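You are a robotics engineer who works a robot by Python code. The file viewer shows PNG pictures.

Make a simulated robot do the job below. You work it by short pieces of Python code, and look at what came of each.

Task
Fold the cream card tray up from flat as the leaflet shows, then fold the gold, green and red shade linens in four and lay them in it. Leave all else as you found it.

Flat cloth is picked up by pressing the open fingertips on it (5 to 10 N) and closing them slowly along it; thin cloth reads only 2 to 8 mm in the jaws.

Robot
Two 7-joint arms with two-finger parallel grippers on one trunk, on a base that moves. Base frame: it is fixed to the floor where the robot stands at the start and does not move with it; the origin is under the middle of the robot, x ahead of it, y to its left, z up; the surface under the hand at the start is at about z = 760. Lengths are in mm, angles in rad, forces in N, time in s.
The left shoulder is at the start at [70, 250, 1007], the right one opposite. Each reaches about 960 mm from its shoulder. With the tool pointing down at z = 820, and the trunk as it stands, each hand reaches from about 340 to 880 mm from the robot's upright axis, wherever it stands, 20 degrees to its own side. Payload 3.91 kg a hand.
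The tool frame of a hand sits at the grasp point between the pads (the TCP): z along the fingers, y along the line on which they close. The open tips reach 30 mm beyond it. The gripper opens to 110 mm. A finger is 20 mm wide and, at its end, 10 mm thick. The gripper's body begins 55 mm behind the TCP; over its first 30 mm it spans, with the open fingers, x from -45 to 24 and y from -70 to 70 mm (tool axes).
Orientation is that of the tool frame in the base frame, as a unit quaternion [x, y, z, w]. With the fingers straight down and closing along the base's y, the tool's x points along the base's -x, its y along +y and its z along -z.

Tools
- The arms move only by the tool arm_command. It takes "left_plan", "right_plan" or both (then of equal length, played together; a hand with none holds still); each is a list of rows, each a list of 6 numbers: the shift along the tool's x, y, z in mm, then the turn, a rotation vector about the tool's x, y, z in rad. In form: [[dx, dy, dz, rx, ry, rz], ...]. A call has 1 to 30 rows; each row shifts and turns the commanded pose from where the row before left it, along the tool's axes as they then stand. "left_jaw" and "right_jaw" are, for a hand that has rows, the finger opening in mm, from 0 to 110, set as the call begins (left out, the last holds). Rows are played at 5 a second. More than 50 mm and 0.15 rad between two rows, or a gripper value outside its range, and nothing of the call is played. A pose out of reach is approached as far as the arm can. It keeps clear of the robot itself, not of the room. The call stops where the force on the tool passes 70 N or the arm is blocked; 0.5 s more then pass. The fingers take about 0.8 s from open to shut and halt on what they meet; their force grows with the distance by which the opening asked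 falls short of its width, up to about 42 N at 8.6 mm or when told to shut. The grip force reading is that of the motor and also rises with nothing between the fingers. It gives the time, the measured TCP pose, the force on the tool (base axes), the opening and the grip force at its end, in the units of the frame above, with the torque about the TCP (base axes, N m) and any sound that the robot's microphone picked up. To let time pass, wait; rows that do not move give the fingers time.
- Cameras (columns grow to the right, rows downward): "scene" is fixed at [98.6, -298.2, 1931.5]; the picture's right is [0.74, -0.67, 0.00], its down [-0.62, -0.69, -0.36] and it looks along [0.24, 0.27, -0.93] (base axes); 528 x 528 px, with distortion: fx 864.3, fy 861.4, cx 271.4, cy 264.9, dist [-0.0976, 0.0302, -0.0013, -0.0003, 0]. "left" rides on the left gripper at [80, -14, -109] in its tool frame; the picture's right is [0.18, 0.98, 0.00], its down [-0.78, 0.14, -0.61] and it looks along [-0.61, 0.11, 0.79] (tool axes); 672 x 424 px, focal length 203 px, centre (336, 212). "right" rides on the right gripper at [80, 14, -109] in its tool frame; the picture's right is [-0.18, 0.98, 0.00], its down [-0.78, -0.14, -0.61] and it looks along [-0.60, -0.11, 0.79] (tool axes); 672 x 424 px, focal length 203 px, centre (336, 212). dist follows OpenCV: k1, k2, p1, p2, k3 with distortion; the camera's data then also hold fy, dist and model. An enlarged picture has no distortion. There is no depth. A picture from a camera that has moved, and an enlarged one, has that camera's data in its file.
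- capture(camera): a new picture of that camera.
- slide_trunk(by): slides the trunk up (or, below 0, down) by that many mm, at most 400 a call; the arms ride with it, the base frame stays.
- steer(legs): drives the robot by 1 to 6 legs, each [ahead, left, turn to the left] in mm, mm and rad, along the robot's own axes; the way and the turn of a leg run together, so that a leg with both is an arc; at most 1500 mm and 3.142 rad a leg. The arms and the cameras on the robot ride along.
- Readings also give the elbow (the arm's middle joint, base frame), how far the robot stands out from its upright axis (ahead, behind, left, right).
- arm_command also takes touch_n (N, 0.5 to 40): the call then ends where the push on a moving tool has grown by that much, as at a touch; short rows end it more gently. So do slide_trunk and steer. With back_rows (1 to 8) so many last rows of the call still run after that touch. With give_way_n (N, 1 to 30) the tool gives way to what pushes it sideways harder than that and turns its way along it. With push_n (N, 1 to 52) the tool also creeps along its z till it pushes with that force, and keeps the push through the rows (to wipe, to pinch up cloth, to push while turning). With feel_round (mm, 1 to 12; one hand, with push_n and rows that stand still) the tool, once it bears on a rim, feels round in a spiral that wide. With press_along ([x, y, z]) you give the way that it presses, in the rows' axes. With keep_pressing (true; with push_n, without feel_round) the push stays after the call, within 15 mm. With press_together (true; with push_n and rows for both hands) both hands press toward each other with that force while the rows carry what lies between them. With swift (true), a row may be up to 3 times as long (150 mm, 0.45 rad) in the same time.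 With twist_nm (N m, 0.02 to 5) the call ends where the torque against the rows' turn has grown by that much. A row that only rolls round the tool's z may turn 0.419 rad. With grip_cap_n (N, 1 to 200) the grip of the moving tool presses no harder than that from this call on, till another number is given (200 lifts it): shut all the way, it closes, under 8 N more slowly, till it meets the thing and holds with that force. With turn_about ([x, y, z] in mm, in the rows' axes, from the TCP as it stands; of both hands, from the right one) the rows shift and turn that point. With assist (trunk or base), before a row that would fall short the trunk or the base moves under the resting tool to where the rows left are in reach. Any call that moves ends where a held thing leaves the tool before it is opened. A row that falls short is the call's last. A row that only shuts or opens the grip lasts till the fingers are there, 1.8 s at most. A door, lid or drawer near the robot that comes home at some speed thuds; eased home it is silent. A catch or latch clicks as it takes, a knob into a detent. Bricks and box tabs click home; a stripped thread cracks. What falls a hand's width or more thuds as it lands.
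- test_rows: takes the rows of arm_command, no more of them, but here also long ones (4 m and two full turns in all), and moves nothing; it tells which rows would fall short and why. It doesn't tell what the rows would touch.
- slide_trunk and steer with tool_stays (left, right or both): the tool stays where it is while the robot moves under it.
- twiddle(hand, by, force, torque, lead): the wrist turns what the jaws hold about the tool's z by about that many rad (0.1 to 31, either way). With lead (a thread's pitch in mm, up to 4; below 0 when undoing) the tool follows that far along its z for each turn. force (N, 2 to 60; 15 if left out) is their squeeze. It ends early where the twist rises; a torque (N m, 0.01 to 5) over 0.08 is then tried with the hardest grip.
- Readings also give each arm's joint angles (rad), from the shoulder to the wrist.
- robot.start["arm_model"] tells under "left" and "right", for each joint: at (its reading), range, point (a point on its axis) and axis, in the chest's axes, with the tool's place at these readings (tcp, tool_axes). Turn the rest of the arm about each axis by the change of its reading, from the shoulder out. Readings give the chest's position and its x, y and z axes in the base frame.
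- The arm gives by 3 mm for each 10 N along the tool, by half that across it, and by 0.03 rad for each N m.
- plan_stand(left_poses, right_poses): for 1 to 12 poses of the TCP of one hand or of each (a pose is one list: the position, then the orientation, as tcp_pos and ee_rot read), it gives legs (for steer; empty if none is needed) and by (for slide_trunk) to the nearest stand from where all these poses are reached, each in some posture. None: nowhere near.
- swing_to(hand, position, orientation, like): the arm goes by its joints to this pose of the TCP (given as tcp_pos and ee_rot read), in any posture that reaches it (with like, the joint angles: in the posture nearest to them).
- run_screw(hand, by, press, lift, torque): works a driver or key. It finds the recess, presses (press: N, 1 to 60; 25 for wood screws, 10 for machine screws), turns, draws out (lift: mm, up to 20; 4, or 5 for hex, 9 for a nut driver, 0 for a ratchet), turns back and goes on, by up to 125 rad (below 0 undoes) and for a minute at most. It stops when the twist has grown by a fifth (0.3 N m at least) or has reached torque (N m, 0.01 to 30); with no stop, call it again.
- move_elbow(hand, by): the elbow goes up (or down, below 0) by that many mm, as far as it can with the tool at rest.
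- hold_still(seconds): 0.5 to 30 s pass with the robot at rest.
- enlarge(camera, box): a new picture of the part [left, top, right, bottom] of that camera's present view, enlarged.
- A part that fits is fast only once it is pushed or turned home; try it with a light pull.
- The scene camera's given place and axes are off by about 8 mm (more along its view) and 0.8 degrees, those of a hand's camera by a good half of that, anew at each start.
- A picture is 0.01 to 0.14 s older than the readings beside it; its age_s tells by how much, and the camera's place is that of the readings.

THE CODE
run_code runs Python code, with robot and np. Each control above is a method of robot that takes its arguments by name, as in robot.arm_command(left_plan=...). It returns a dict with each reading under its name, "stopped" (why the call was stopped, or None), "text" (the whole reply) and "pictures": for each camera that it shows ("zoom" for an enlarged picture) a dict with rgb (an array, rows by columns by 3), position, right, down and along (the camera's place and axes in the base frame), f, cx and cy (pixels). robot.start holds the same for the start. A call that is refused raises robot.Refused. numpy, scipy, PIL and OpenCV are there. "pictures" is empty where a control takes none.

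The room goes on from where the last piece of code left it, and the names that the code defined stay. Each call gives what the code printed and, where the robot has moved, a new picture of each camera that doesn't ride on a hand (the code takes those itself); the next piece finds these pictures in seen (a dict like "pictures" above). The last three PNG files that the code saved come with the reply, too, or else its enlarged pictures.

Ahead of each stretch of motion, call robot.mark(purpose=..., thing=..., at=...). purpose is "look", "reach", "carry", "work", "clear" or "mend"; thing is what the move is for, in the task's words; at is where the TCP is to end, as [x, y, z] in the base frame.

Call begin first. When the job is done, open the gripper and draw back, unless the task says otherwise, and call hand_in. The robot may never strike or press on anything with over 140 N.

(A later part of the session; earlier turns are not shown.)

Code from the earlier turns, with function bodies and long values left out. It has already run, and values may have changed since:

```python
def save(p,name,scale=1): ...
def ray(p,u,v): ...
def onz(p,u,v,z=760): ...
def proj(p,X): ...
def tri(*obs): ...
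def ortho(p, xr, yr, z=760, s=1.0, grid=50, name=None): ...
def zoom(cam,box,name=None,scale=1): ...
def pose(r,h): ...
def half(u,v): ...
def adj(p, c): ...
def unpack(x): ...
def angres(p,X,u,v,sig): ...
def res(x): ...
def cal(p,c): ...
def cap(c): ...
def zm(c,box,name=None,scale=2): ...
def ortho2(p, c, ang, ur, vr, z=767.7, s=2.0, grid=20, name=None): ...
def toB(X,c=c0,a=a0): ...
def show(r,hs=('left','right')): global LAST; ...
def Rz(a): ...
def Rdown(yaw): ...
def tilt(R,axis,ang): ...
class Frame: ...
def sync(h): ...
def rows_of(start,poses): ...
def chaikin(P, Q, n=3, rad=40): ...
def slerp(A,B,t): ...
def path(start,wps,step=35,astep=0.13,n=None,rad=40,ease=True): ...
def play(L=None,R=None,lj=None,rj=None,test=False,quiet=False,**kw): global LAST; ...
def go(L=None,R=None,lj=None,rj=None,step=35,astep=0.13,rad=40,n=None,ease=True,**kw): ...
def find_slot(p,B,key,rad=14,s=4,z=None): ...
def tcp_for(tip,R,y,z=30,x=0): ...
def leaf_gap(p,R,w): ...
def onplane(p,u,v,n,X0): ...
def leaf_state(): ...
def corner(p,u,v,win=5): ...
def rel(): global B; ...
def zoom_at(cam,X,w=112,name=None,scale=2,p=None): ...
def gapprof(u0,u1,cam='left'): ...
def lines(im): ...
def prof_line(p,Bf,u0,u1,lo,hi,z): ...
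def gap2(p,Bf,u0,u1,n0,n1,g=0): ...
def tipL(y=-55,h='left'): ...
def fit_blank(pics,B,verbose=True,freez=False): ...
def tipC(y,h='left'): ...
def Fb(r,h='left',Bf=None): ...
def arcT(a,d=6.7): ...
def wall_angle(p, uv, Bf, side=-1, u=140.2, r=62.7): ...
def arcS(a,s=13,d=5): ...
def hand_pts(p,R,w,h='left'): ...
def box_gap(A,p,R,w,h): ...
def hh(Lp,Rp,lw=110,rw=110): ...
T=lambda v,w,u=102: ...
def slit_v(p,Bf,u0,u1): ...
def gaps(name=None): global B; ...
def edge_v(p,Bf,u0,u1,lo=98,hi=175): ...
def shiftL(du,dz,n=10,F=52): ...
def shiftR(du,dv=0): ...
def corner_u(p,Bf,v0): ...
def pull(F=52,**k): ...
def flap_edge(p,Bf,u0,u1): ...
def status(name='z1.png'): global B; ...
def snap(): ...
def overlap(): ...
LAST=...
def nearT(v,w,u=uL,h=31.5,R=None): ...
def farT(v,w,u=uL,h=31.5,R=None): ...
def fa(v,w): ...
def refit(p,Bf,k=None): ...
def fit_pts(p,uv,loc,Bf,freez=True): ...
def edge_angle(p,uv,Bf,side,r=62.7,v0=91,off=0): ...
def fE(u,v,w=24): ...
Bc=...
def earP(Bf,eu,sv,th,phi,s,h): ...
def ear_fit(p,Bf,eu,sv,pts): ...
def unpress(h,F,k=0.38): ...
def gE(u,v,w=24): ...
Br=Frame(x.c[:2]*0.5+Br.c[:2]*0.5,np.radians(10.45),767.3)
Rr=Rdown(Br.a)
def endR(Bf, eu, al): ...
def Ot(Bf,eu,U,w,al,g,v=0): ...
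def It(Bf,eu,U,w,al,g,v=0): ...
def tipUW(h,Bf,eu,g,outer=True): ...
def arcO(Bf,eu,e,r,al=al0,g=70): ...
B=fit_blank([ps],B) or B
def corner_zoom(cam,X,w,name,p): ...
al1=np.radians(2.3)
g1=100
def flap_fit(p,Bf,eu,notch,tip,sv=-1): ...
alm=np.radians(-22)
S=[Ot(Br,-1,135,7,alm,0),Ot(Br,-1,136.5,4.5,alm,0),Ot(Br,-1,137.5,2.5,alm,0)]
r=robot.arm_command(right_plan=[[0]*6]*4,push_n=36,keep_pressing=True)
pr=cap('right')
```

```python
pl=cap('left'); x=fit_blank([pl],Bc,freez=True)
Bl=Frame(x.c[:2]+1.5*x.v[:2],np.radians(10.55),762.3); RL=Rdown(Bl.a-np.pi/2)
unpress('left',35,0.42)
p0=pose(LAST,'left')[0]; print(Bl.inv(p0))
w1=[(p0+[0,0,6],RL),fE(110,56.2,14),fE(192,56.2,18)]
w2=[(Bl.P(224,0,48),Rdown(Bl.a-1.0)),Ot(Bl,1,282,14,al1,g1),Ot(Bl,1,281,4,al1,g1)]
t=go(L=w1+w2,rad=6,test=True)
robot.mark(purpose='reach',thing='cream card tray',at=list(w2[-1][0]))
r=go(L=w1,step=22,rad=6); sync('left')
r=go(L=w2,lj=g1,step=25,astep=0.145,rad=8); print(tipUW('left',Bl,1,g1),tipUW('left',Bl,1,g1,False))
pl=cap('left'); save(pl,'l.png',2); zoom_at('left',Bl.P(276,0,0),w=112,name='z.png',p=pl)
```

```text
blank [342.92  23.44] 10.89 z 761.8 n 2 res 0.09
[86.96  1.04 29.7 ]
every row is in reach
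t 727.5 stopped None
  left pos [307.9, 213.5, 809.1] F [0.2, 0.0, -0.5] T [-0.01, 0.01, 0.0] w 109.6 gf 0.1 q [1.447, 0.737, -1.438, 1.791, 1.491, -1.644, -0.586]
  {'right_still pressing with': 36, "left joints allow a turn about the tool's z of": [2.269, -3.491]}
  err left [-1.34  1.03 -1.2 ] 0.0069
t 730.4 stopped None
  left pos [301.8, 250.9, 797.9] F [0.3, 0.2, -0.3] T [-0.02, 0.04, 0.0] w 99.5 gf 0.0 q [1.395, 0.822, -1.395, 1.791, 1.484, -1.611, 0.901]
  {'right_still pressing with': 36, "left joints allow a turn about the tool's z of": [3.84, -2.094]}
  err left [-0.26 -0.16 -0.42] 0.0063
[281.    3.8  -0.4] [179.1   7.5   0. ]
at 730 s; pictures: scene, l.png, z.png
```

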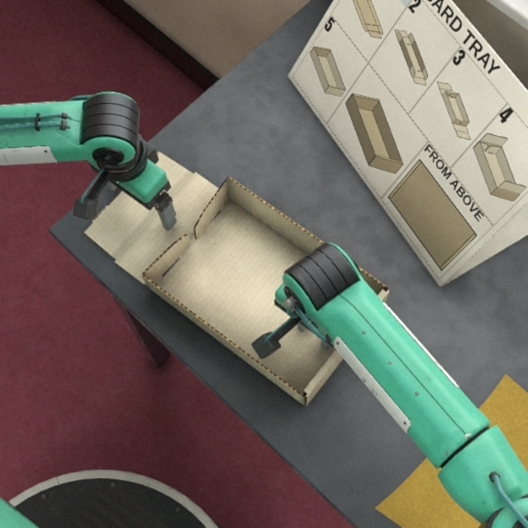

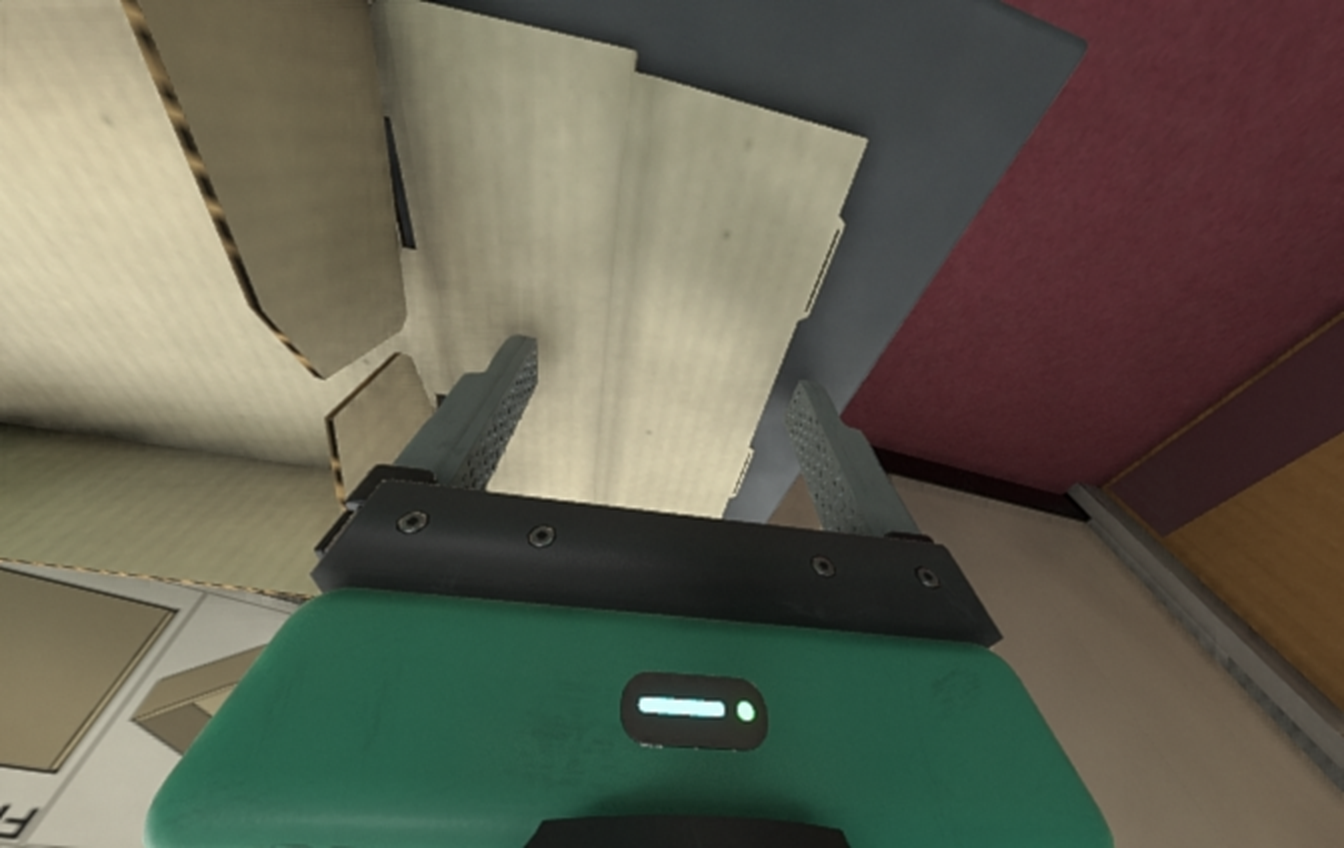

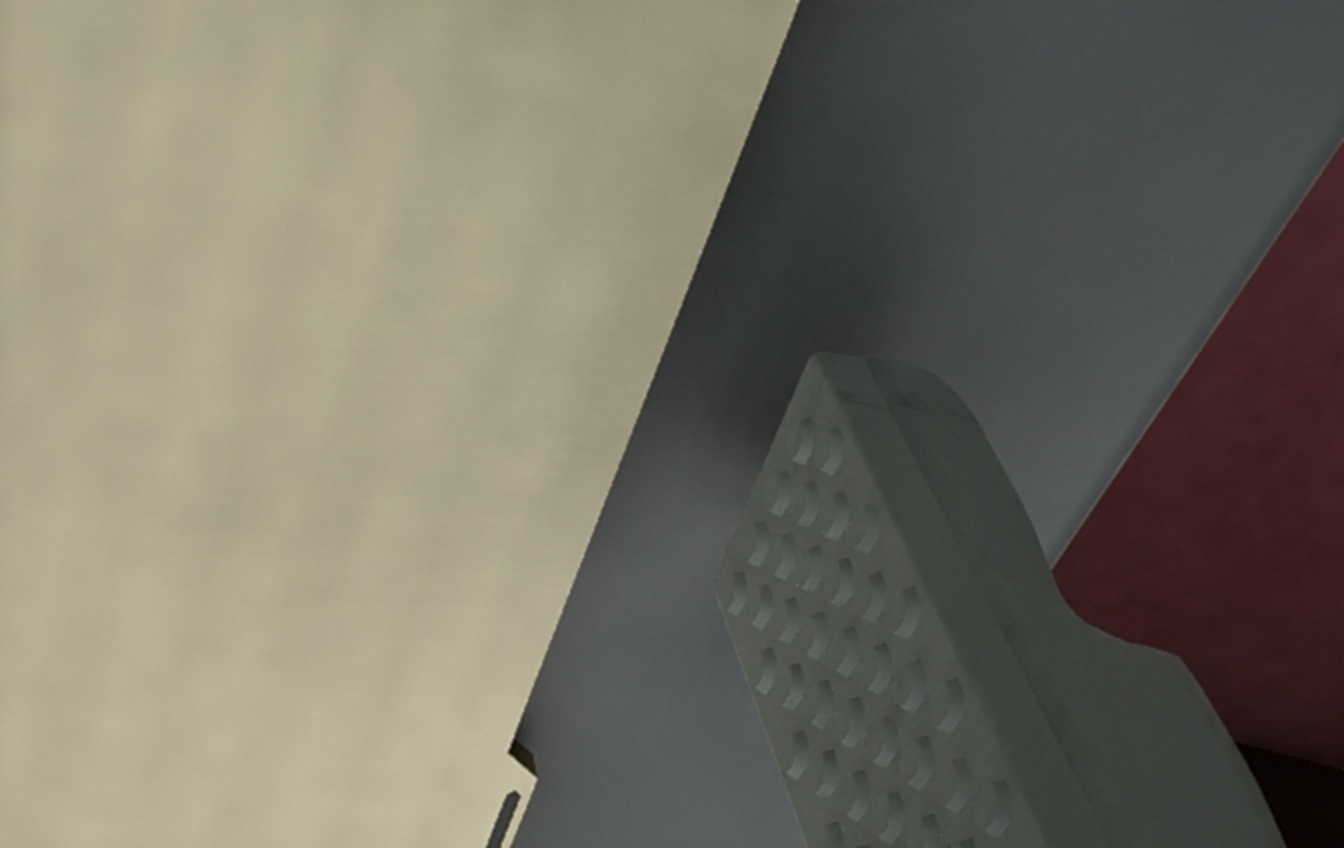

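```python
r=go(L=[Ot(Bl,1,279.5,-7,al1,g1)],step=5,rad=0,ease=False,touch_n=2.5,quiet=True); a=tipUW('left',Bl,1,g1); print(r['stopped'] is not None,a,tipUW('left',Bl,1,g1,False),Fb(r))
assert r['stopped']
W0=a[1]
r=go(L=[Ot(Bl,1,268,W0,al1,g1)],step=5,rad=0,ease=False,touch_n=3,quiet=True); a=tipUW('left',Bl,1,g1); print(r['stopped'] is not None,a,Fb(r))
assert r['stopped']
U0=a[0]-130.4; W0=W0-0.3
robot.mark(purpose='work',thing='cream card tray',at=list(arcO(Bl,1,120,110,al1,8)[0]))
S=[arcO(Bl,1,e,rr,al1,g1) for e,rr in [(-0.1,127),(-0.1,124),(-0.1,123.6),(1.5,123.5),(4,123.3),(7,122.8),(11,122.3),(16,121.6),(22,120.6)]]
r=play(L=S,quiet=True); print(tipUW('left',Bl,1,g1),Fb(r),r['left_grip_width'])
pl=cap('left'); save(pl,'l.png',2); zoom_at('left',tipL(51),w=112,name='z.png',p=pl)
```

```text
True [279.8  -2.6  -0.7] [177.8   1.1  -0.5] [-0.07  0.39 -0.1 ]
True [273.   -2.7  -0.1] [ 1.3   0.14 -0.4 ]
[256.8  43.8  -0. ] [ 7.62 -0.51  2.5 ] 100.5
at 735 s; pictures: scene, l.png, z.png
```

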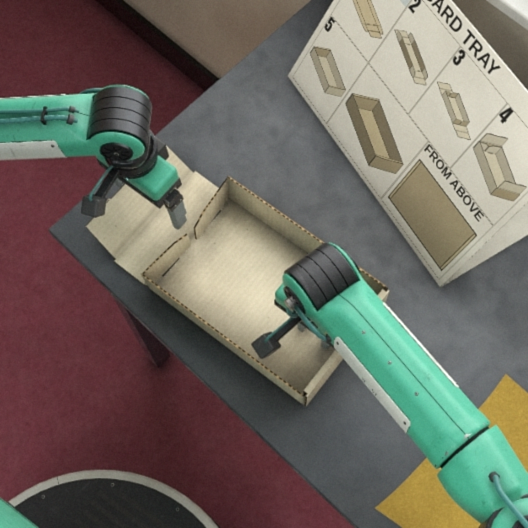

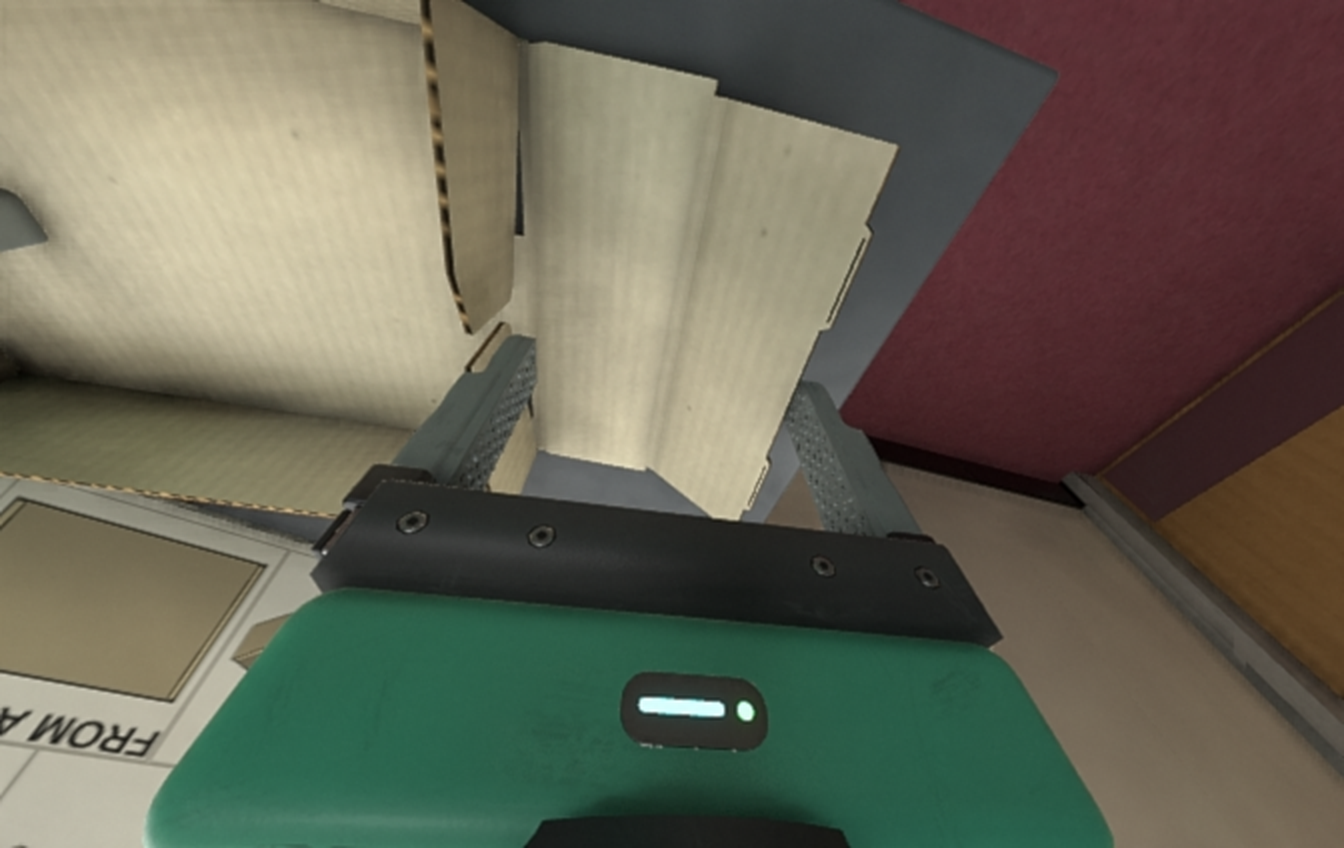

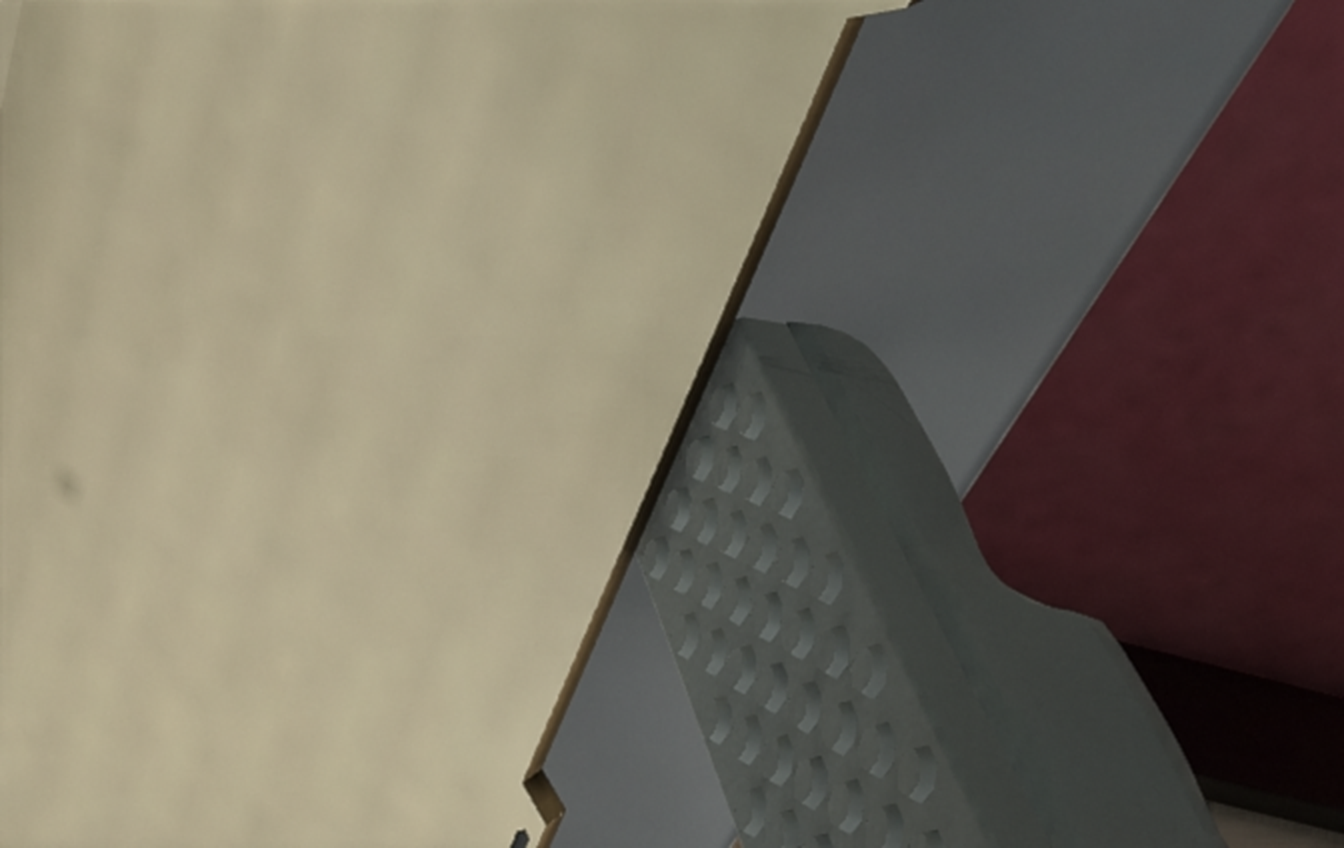

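```python
S1=[arcO(Bl,1,e,rr,al1,g1) for e,rr in [(26,120.2),(32,119.4),(39,118.5),(46,117.5),(53,116.4),(60,115.4),(66,114.6),(72,114)]]
S2=[arcO(Bl,1,e,rr,al1,8) for e,rr in [(95.5,110),(95.5,111.3),(96,111.8),(102,111.5),(109,111),(115,110.5),(120,110.2)]]
Rp=pose(LAST,'right'); print([hh(s,Rp,100,30) for s in S1],[hh(s,Rp,8,30) for s in S2])
r=play(L=S1,quiet=True); print(tipUW('left',Bl,1,g1),Fb(r))
pl=cap('left'); save(pl,'l0.png',2)
if Fb(r)[0]>1.0:
    r=play(L=S2,lj=8,quiet=True); print(tipUW('left',Bl,1,8),Fb(r),r['stopped'],r['left_grip_width'])
pl=cap('left'); save(pl,'l.png',2); zoom_at('left',tipL(5),w=112,name='z.png',p=pl)
```

```text
[146, 139, 130, 119, 107, 96, 86, 76] [82, 83, 82, 70, 57, 45, 36]
[178.  106.3   0.1] [2.09 0.8  1.4 ]
[87.1 93.6  0.2] [0.25 0.86 2.4 ] None 8.4
at 739 s; pictures: scene, l0.png, l.png, z.png
```

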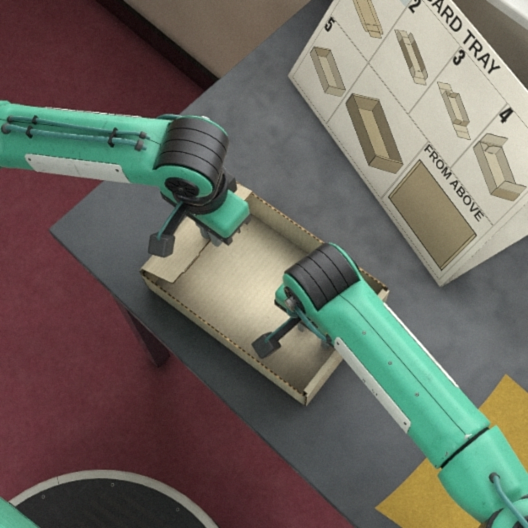

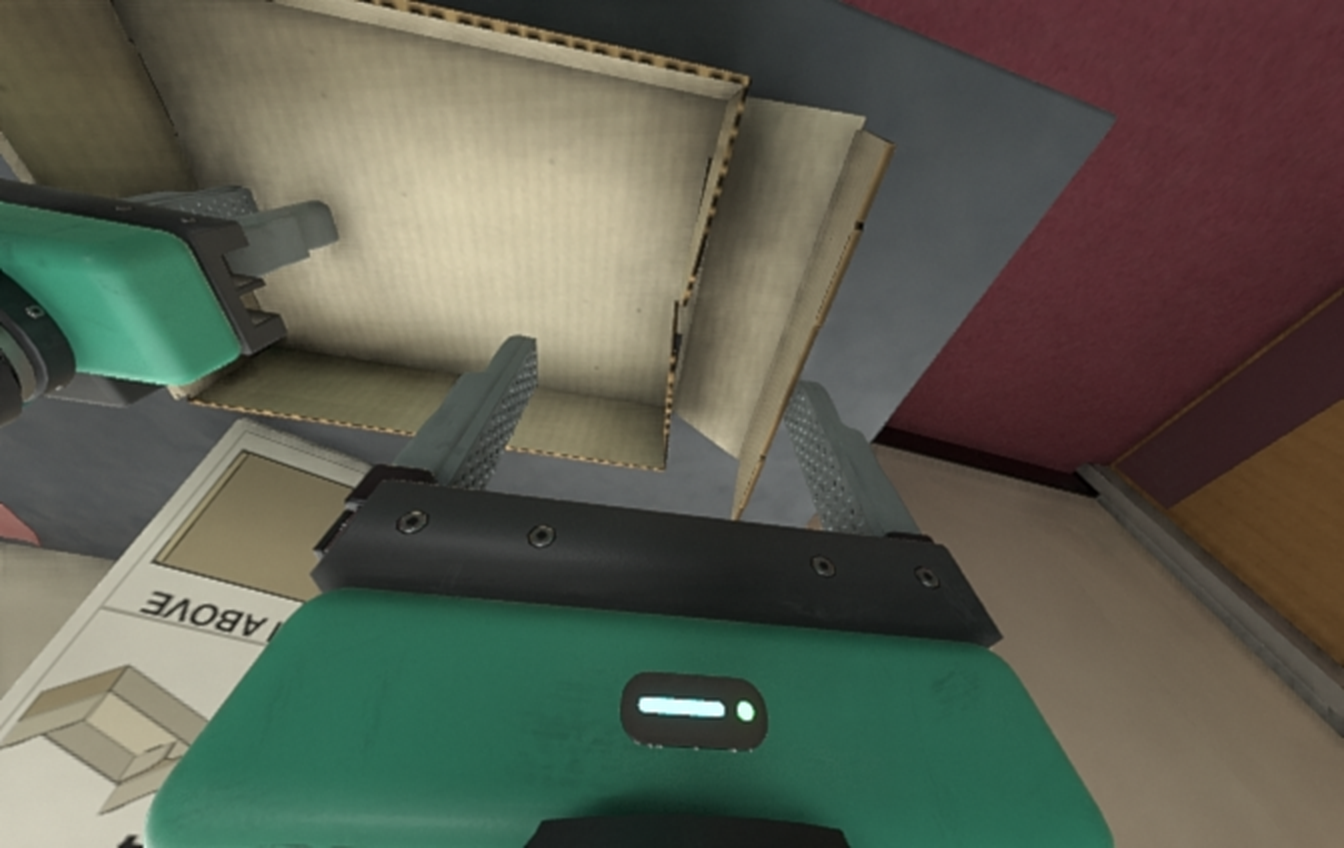

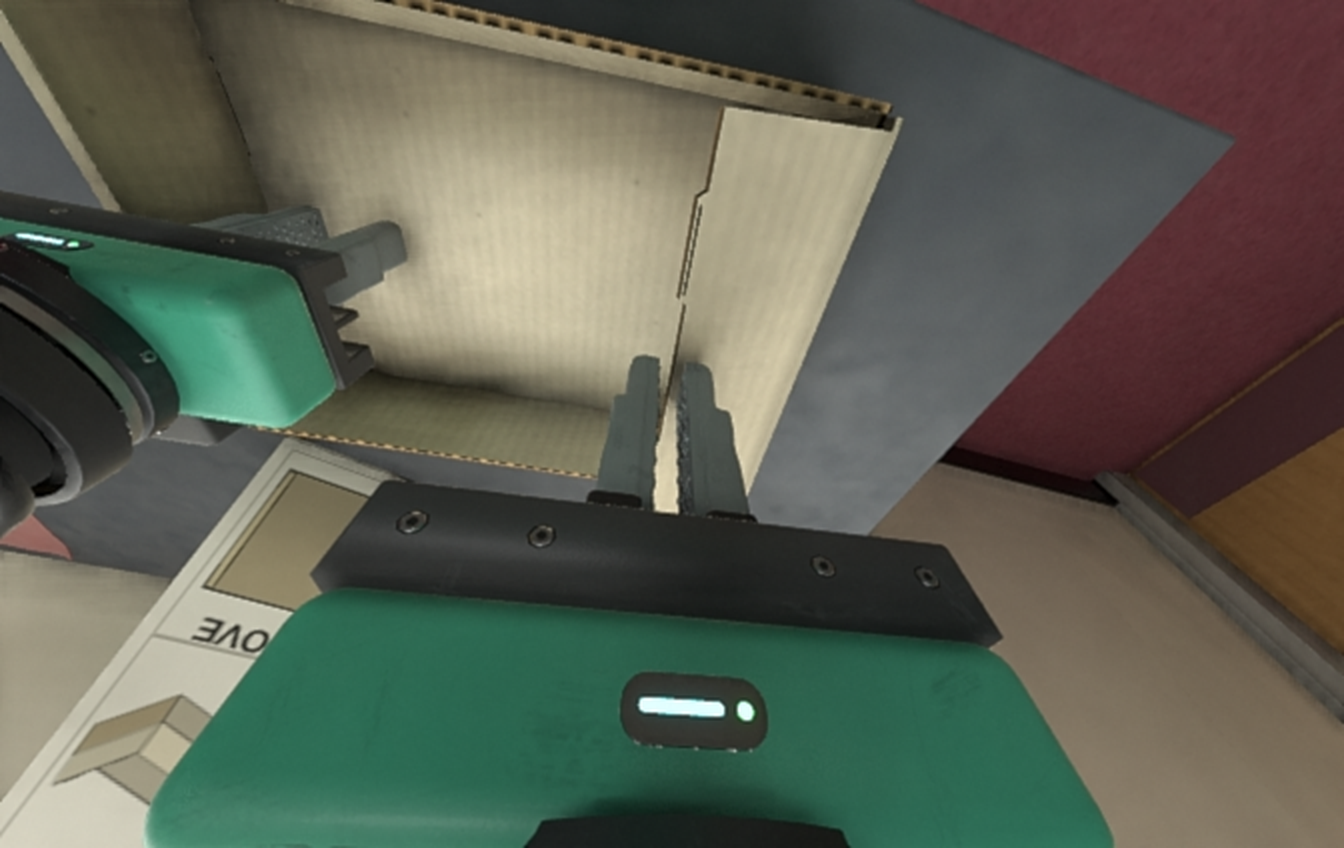

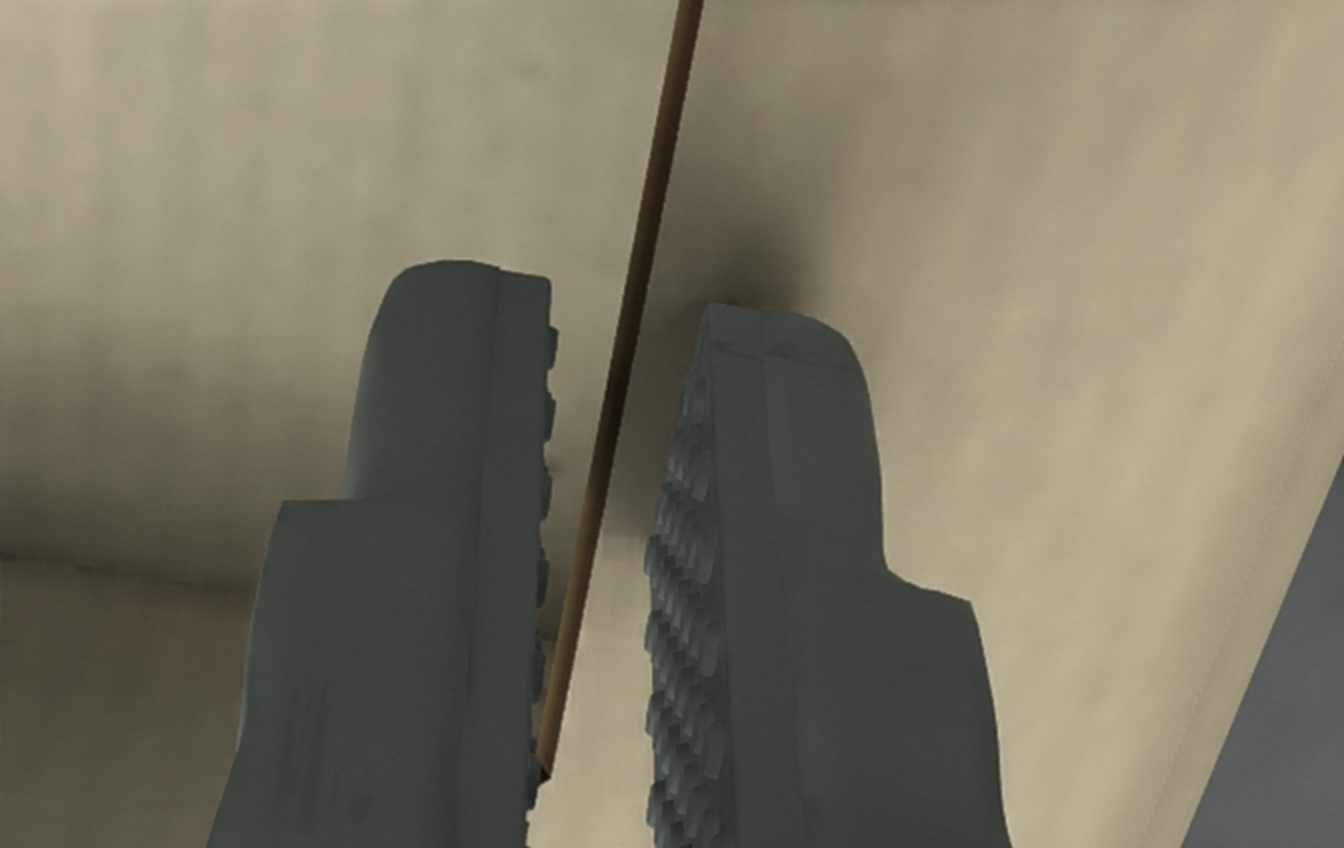

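```python
def rollpt(psi,rC,al,n=5.0,dU=-1.0):
    b=np.radians(90+psi); h=np.array([143+dU-7*np.sin(b/2),62.75+7*np.cos(b/2)]); p=np.radians(psi)
    C=h+rC*np.array([-np.cos(p),-np.sin(p)])+n*np.array([-np.sin(p),np.cos(p)])
    a=np.radians(al); yo=np.array([np.cos(a),-np.sin(a)]); up=np.array([np.sin(a),np.cos(a)])
    t=C-5*yo-5*up; return t,a
pts=[(np.array([83.3,83]),al1*0.6),(np.array([80.8,73]),al1*0.2)]+[rollpt(*k) for k in [(3,52.2,0),(14,51.6,0),(25,51,0),(36,50.4,-1),(47,49.7,-4),(57,49,-7.5),(66,48.3,-11),(74,47.7,-13),(80,47.2,-14)]]
print([tuple(p[0].round(1)) for p in pts])
S=[Ot(Bl,1,t[0],t[1],a,8) for t,a in pts]
print([hh(s,Rp,8,30) for s in S]); t=play(L=S,test=True)
robot.mark(purpose='work',thing='cream card tray',at=list(S[-1][0]))
r=play(L=S); print(tipUW('left',Bl,1,8),Fb(r))
pl=cap('left'); save(pl,'l.png',2); zoom_at('left',Bl.P(127,-35,3),w=112,name='z.png',p=pl); zoom_at('scene',B.P(135,-60,45),w=110,name='z2.png')
```

```text
[(np.float64(83.3), np.float64(83.0)), (np.float64(80.8), np.float64(73.0)), (np.float64(79.5), np.float64(64.8)), (np.float64(80.2), np.float64(54.4)), (np.float64(82.8), np.float64(44.5)), (np.float64(87.1), np.float64(35.3)), (np.float64(93.3), np.float64(27.0)), (np.float64(100.1), np.float64(20.8)), (np.float64(107.0), np.float64(16.3)), (np.float64(113.4), np.float64(13.3)), (np.float64(118.3), np.float64(11.7))]
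[28, 24, 22, 23, 25, 27, 26, 22, 19, 21, 24]
every row is in reach
t 742.1 stopped None
  left pos [325.9, 121.1, 805.0] F [2.1, -12.9, 4.8] T [-0.31, 0.02, 0.0] w 7.0 gf 0.1 q [1.574, 0.447, -1.604, 1.707, 1.478, -1.756, 1.189]
  {'right_still pressing with': 36, "left joints allow a turn about the tool's z of": [4.189, -1.745]}
  err left [ 0.94 -6.98  3.12] 0.0114
[111.   14.7  -0.1] [-13.07  -0.3    4.8 ]
at 742 s; pictures: scene, l.png, z.png, z2.png
```

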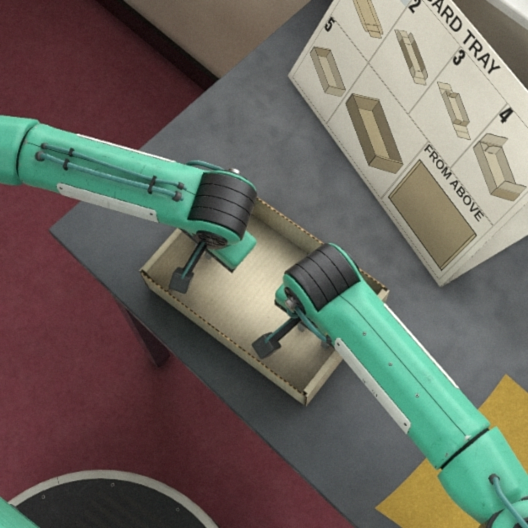

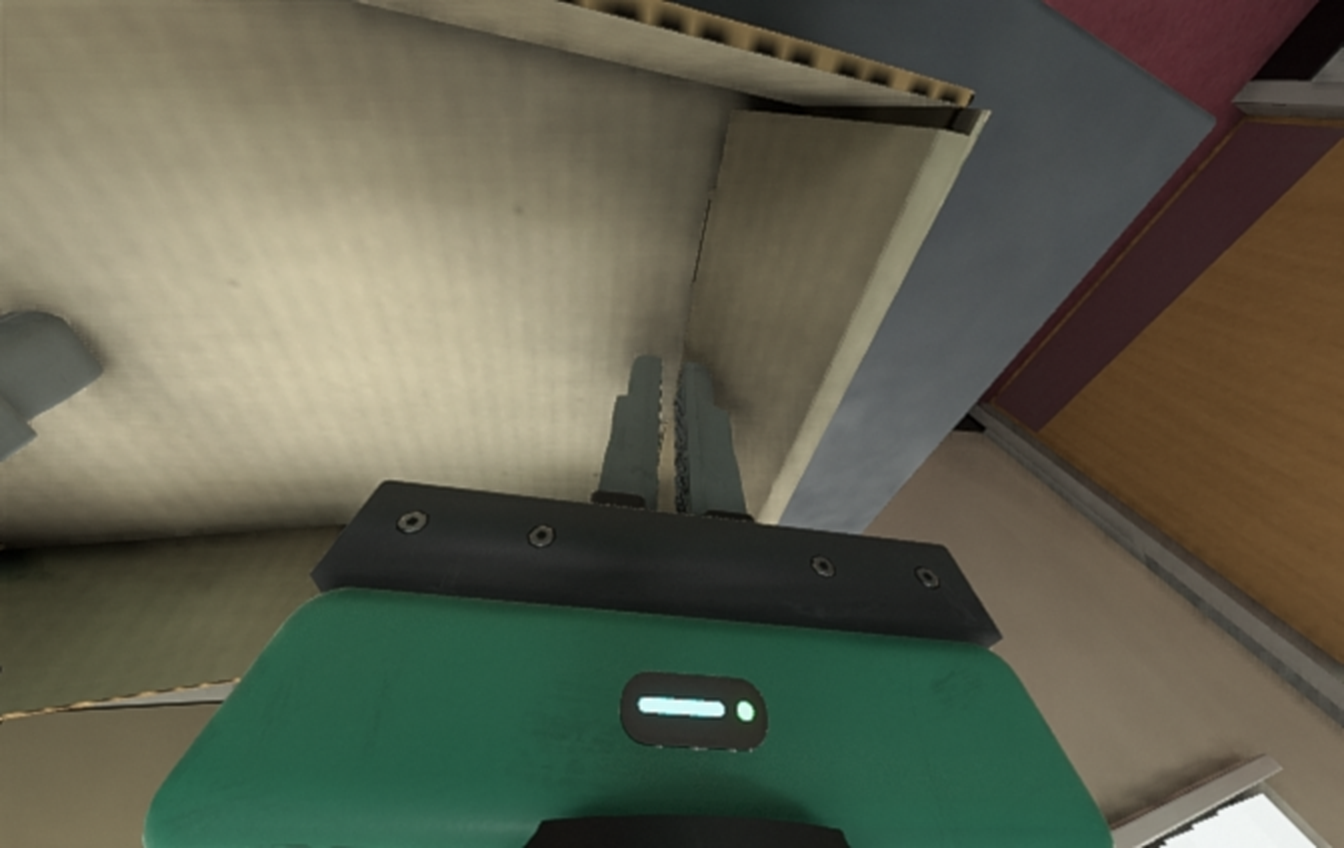

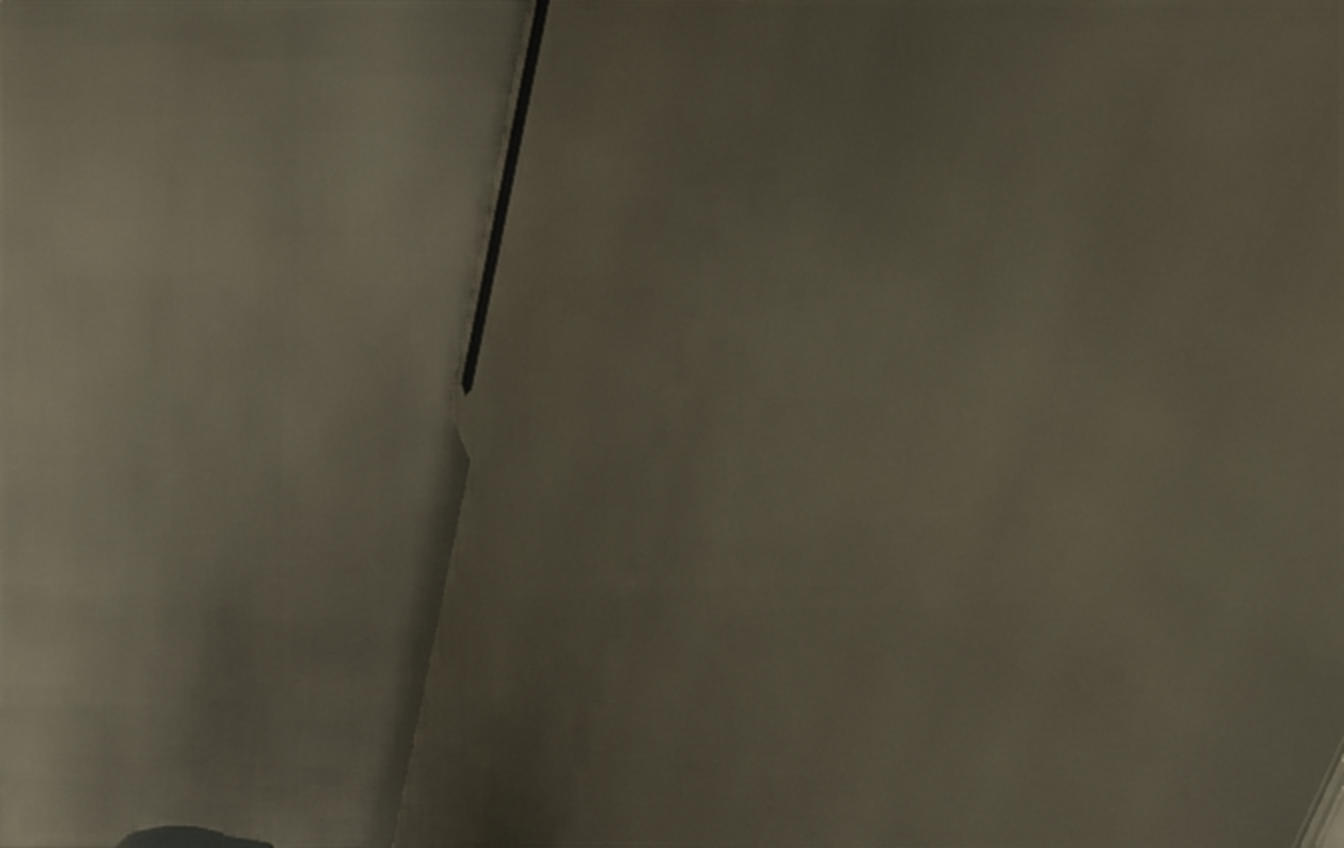

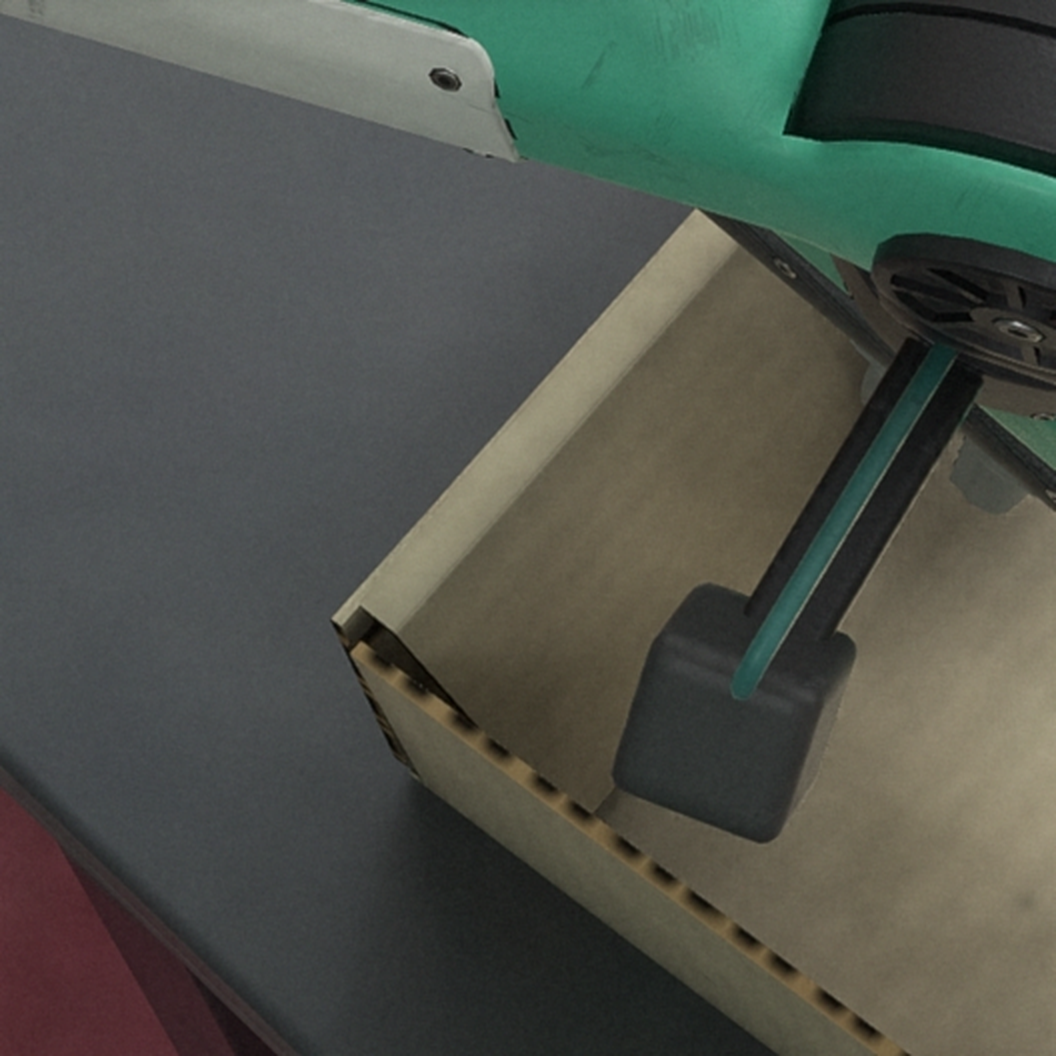

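```python
aL=np.radians(-15)
S=[Ot(Bl,1,U,w,aL,8) for U,w in [(116.5,15),(115.5,18),(116,19.5),(118.5,18.5),(121.5,17),(124,15.5)]]
r=play(L=S); print(tipUW('left',Bl,1,8),Fb(r))
pl=cap('left'); save(pl,'l.png',2); zoom_at('left',Bl.P(131,-45,3),w=112,name='z.png',p=pl)
```

```text
t 743.6 stopped None
  left pos [325.1, 125.7, 807.3] F [5.5, -18.2, 1.2] T [-0.44, -0.06, -0.04] w 6.3 gf 0.1 q [1.578, 0.454, -1.604, 1.714, 1.477, -1.765, 1.187]
  {'right_still pressing with': 36, "left joints allow a turn about the tool's z of": [4.189, -1.745]}
  err left [ 1.1  -7.54  1.82] 0.0187
[115.9  17.1  -0.1] [-18.9    2.07   1.2 ]
at 744 s; pictures: scene, l.png, z.png
```

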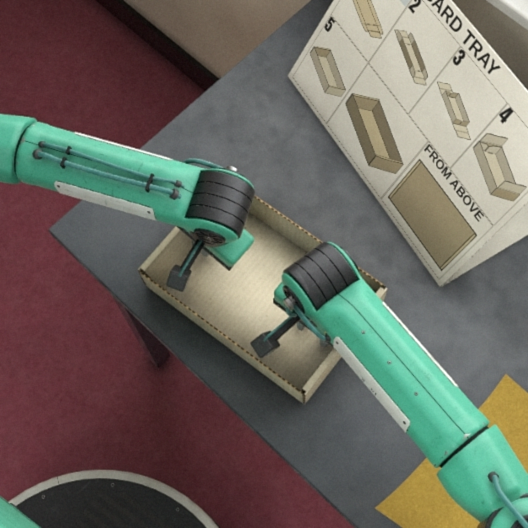

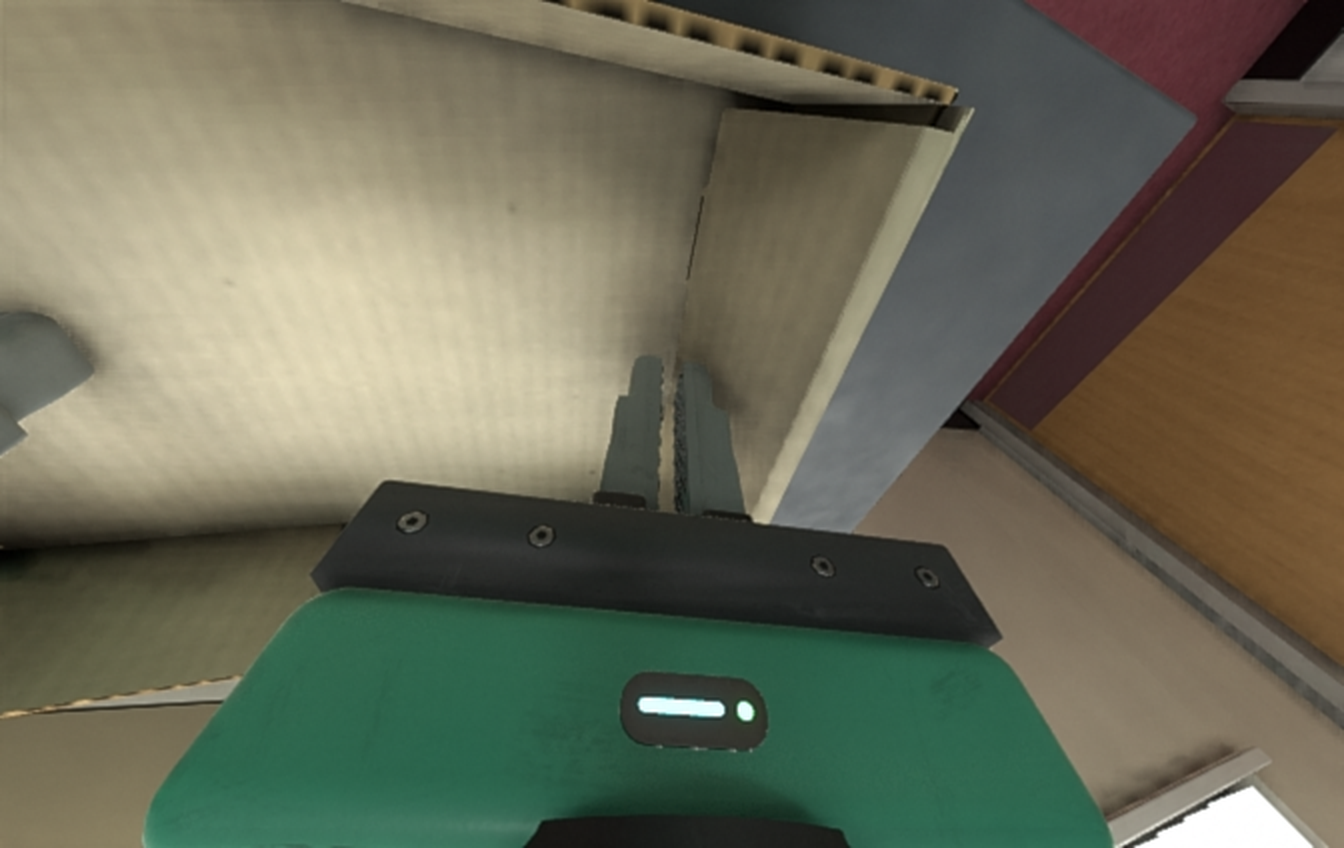

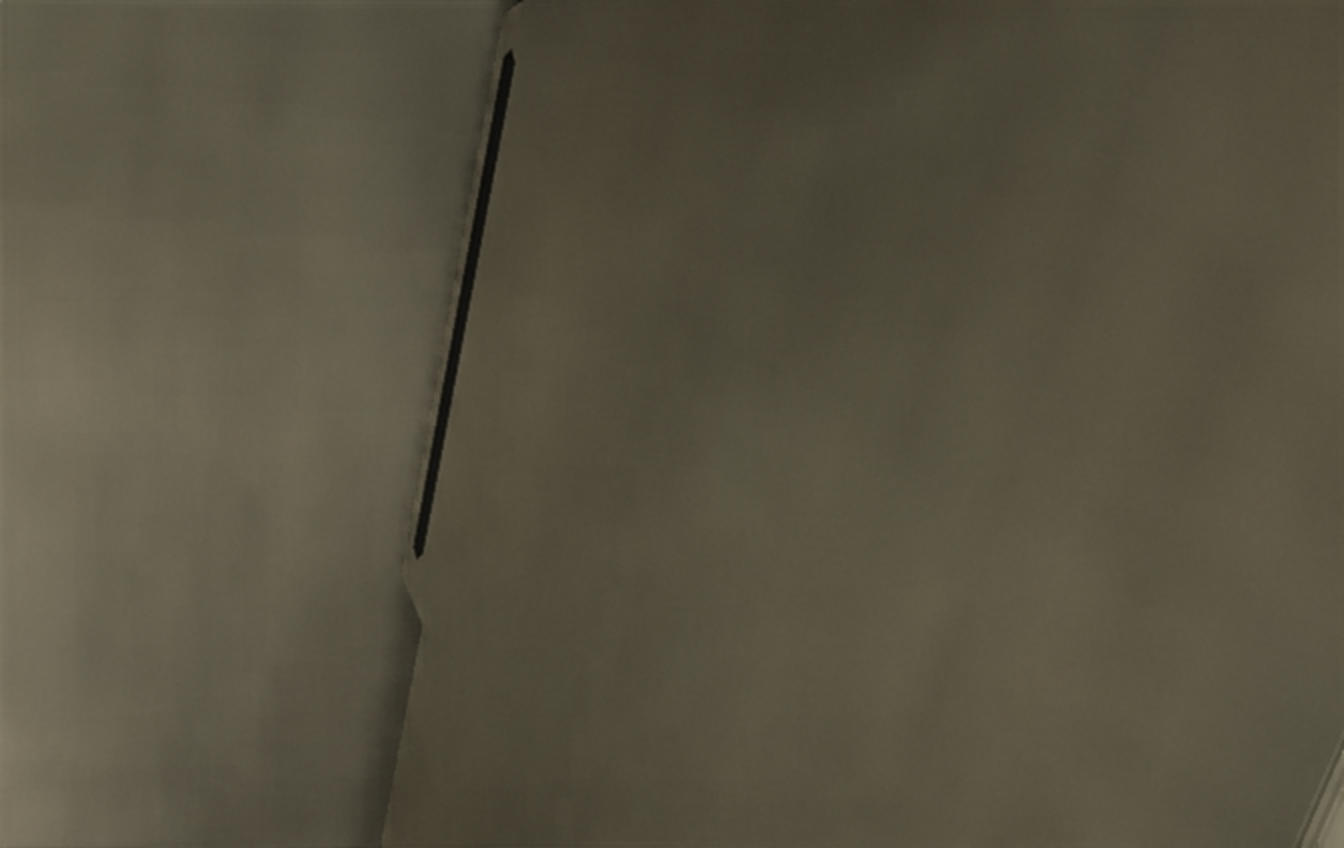

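```python
z1=zm('left',[420,35,532,105],'z.png',2)
z2=zoom_at('scene',B.P(138,-88,62),w=44,name='z2.png')
pr=cap('right'); z3=zoom_at('right',Br.P(125,20,25),w=150,name='z3.png',p=pr); show(LAST)
```

```text
t 743.6 stopped None
  left pos [325.1, 125.7, 807.3] F [5.5, -18.2, 1.2] T [-0.44, -0.06, -0.04] w 6.3 gf 0.1 q [1.578, 0.454, -1.604, 1.714, 1.477, -1.765, 1.187]
  right pos [361.5, -62.6, 796.2] F [-3.1, 4.7, 34.9] T [-0.19, 0.1, 0.01] w 29.4 gf 0.1 q [1.599, 0.511, -1.644, 1.763, -1.566, 1.506, -1.831]
  {'right_still pressing with': 36, "left joints allow a turn about the tool's z of": [4.189, -1.745]}
at 744 s; pictures: z.png, z2.png, z3.png
```

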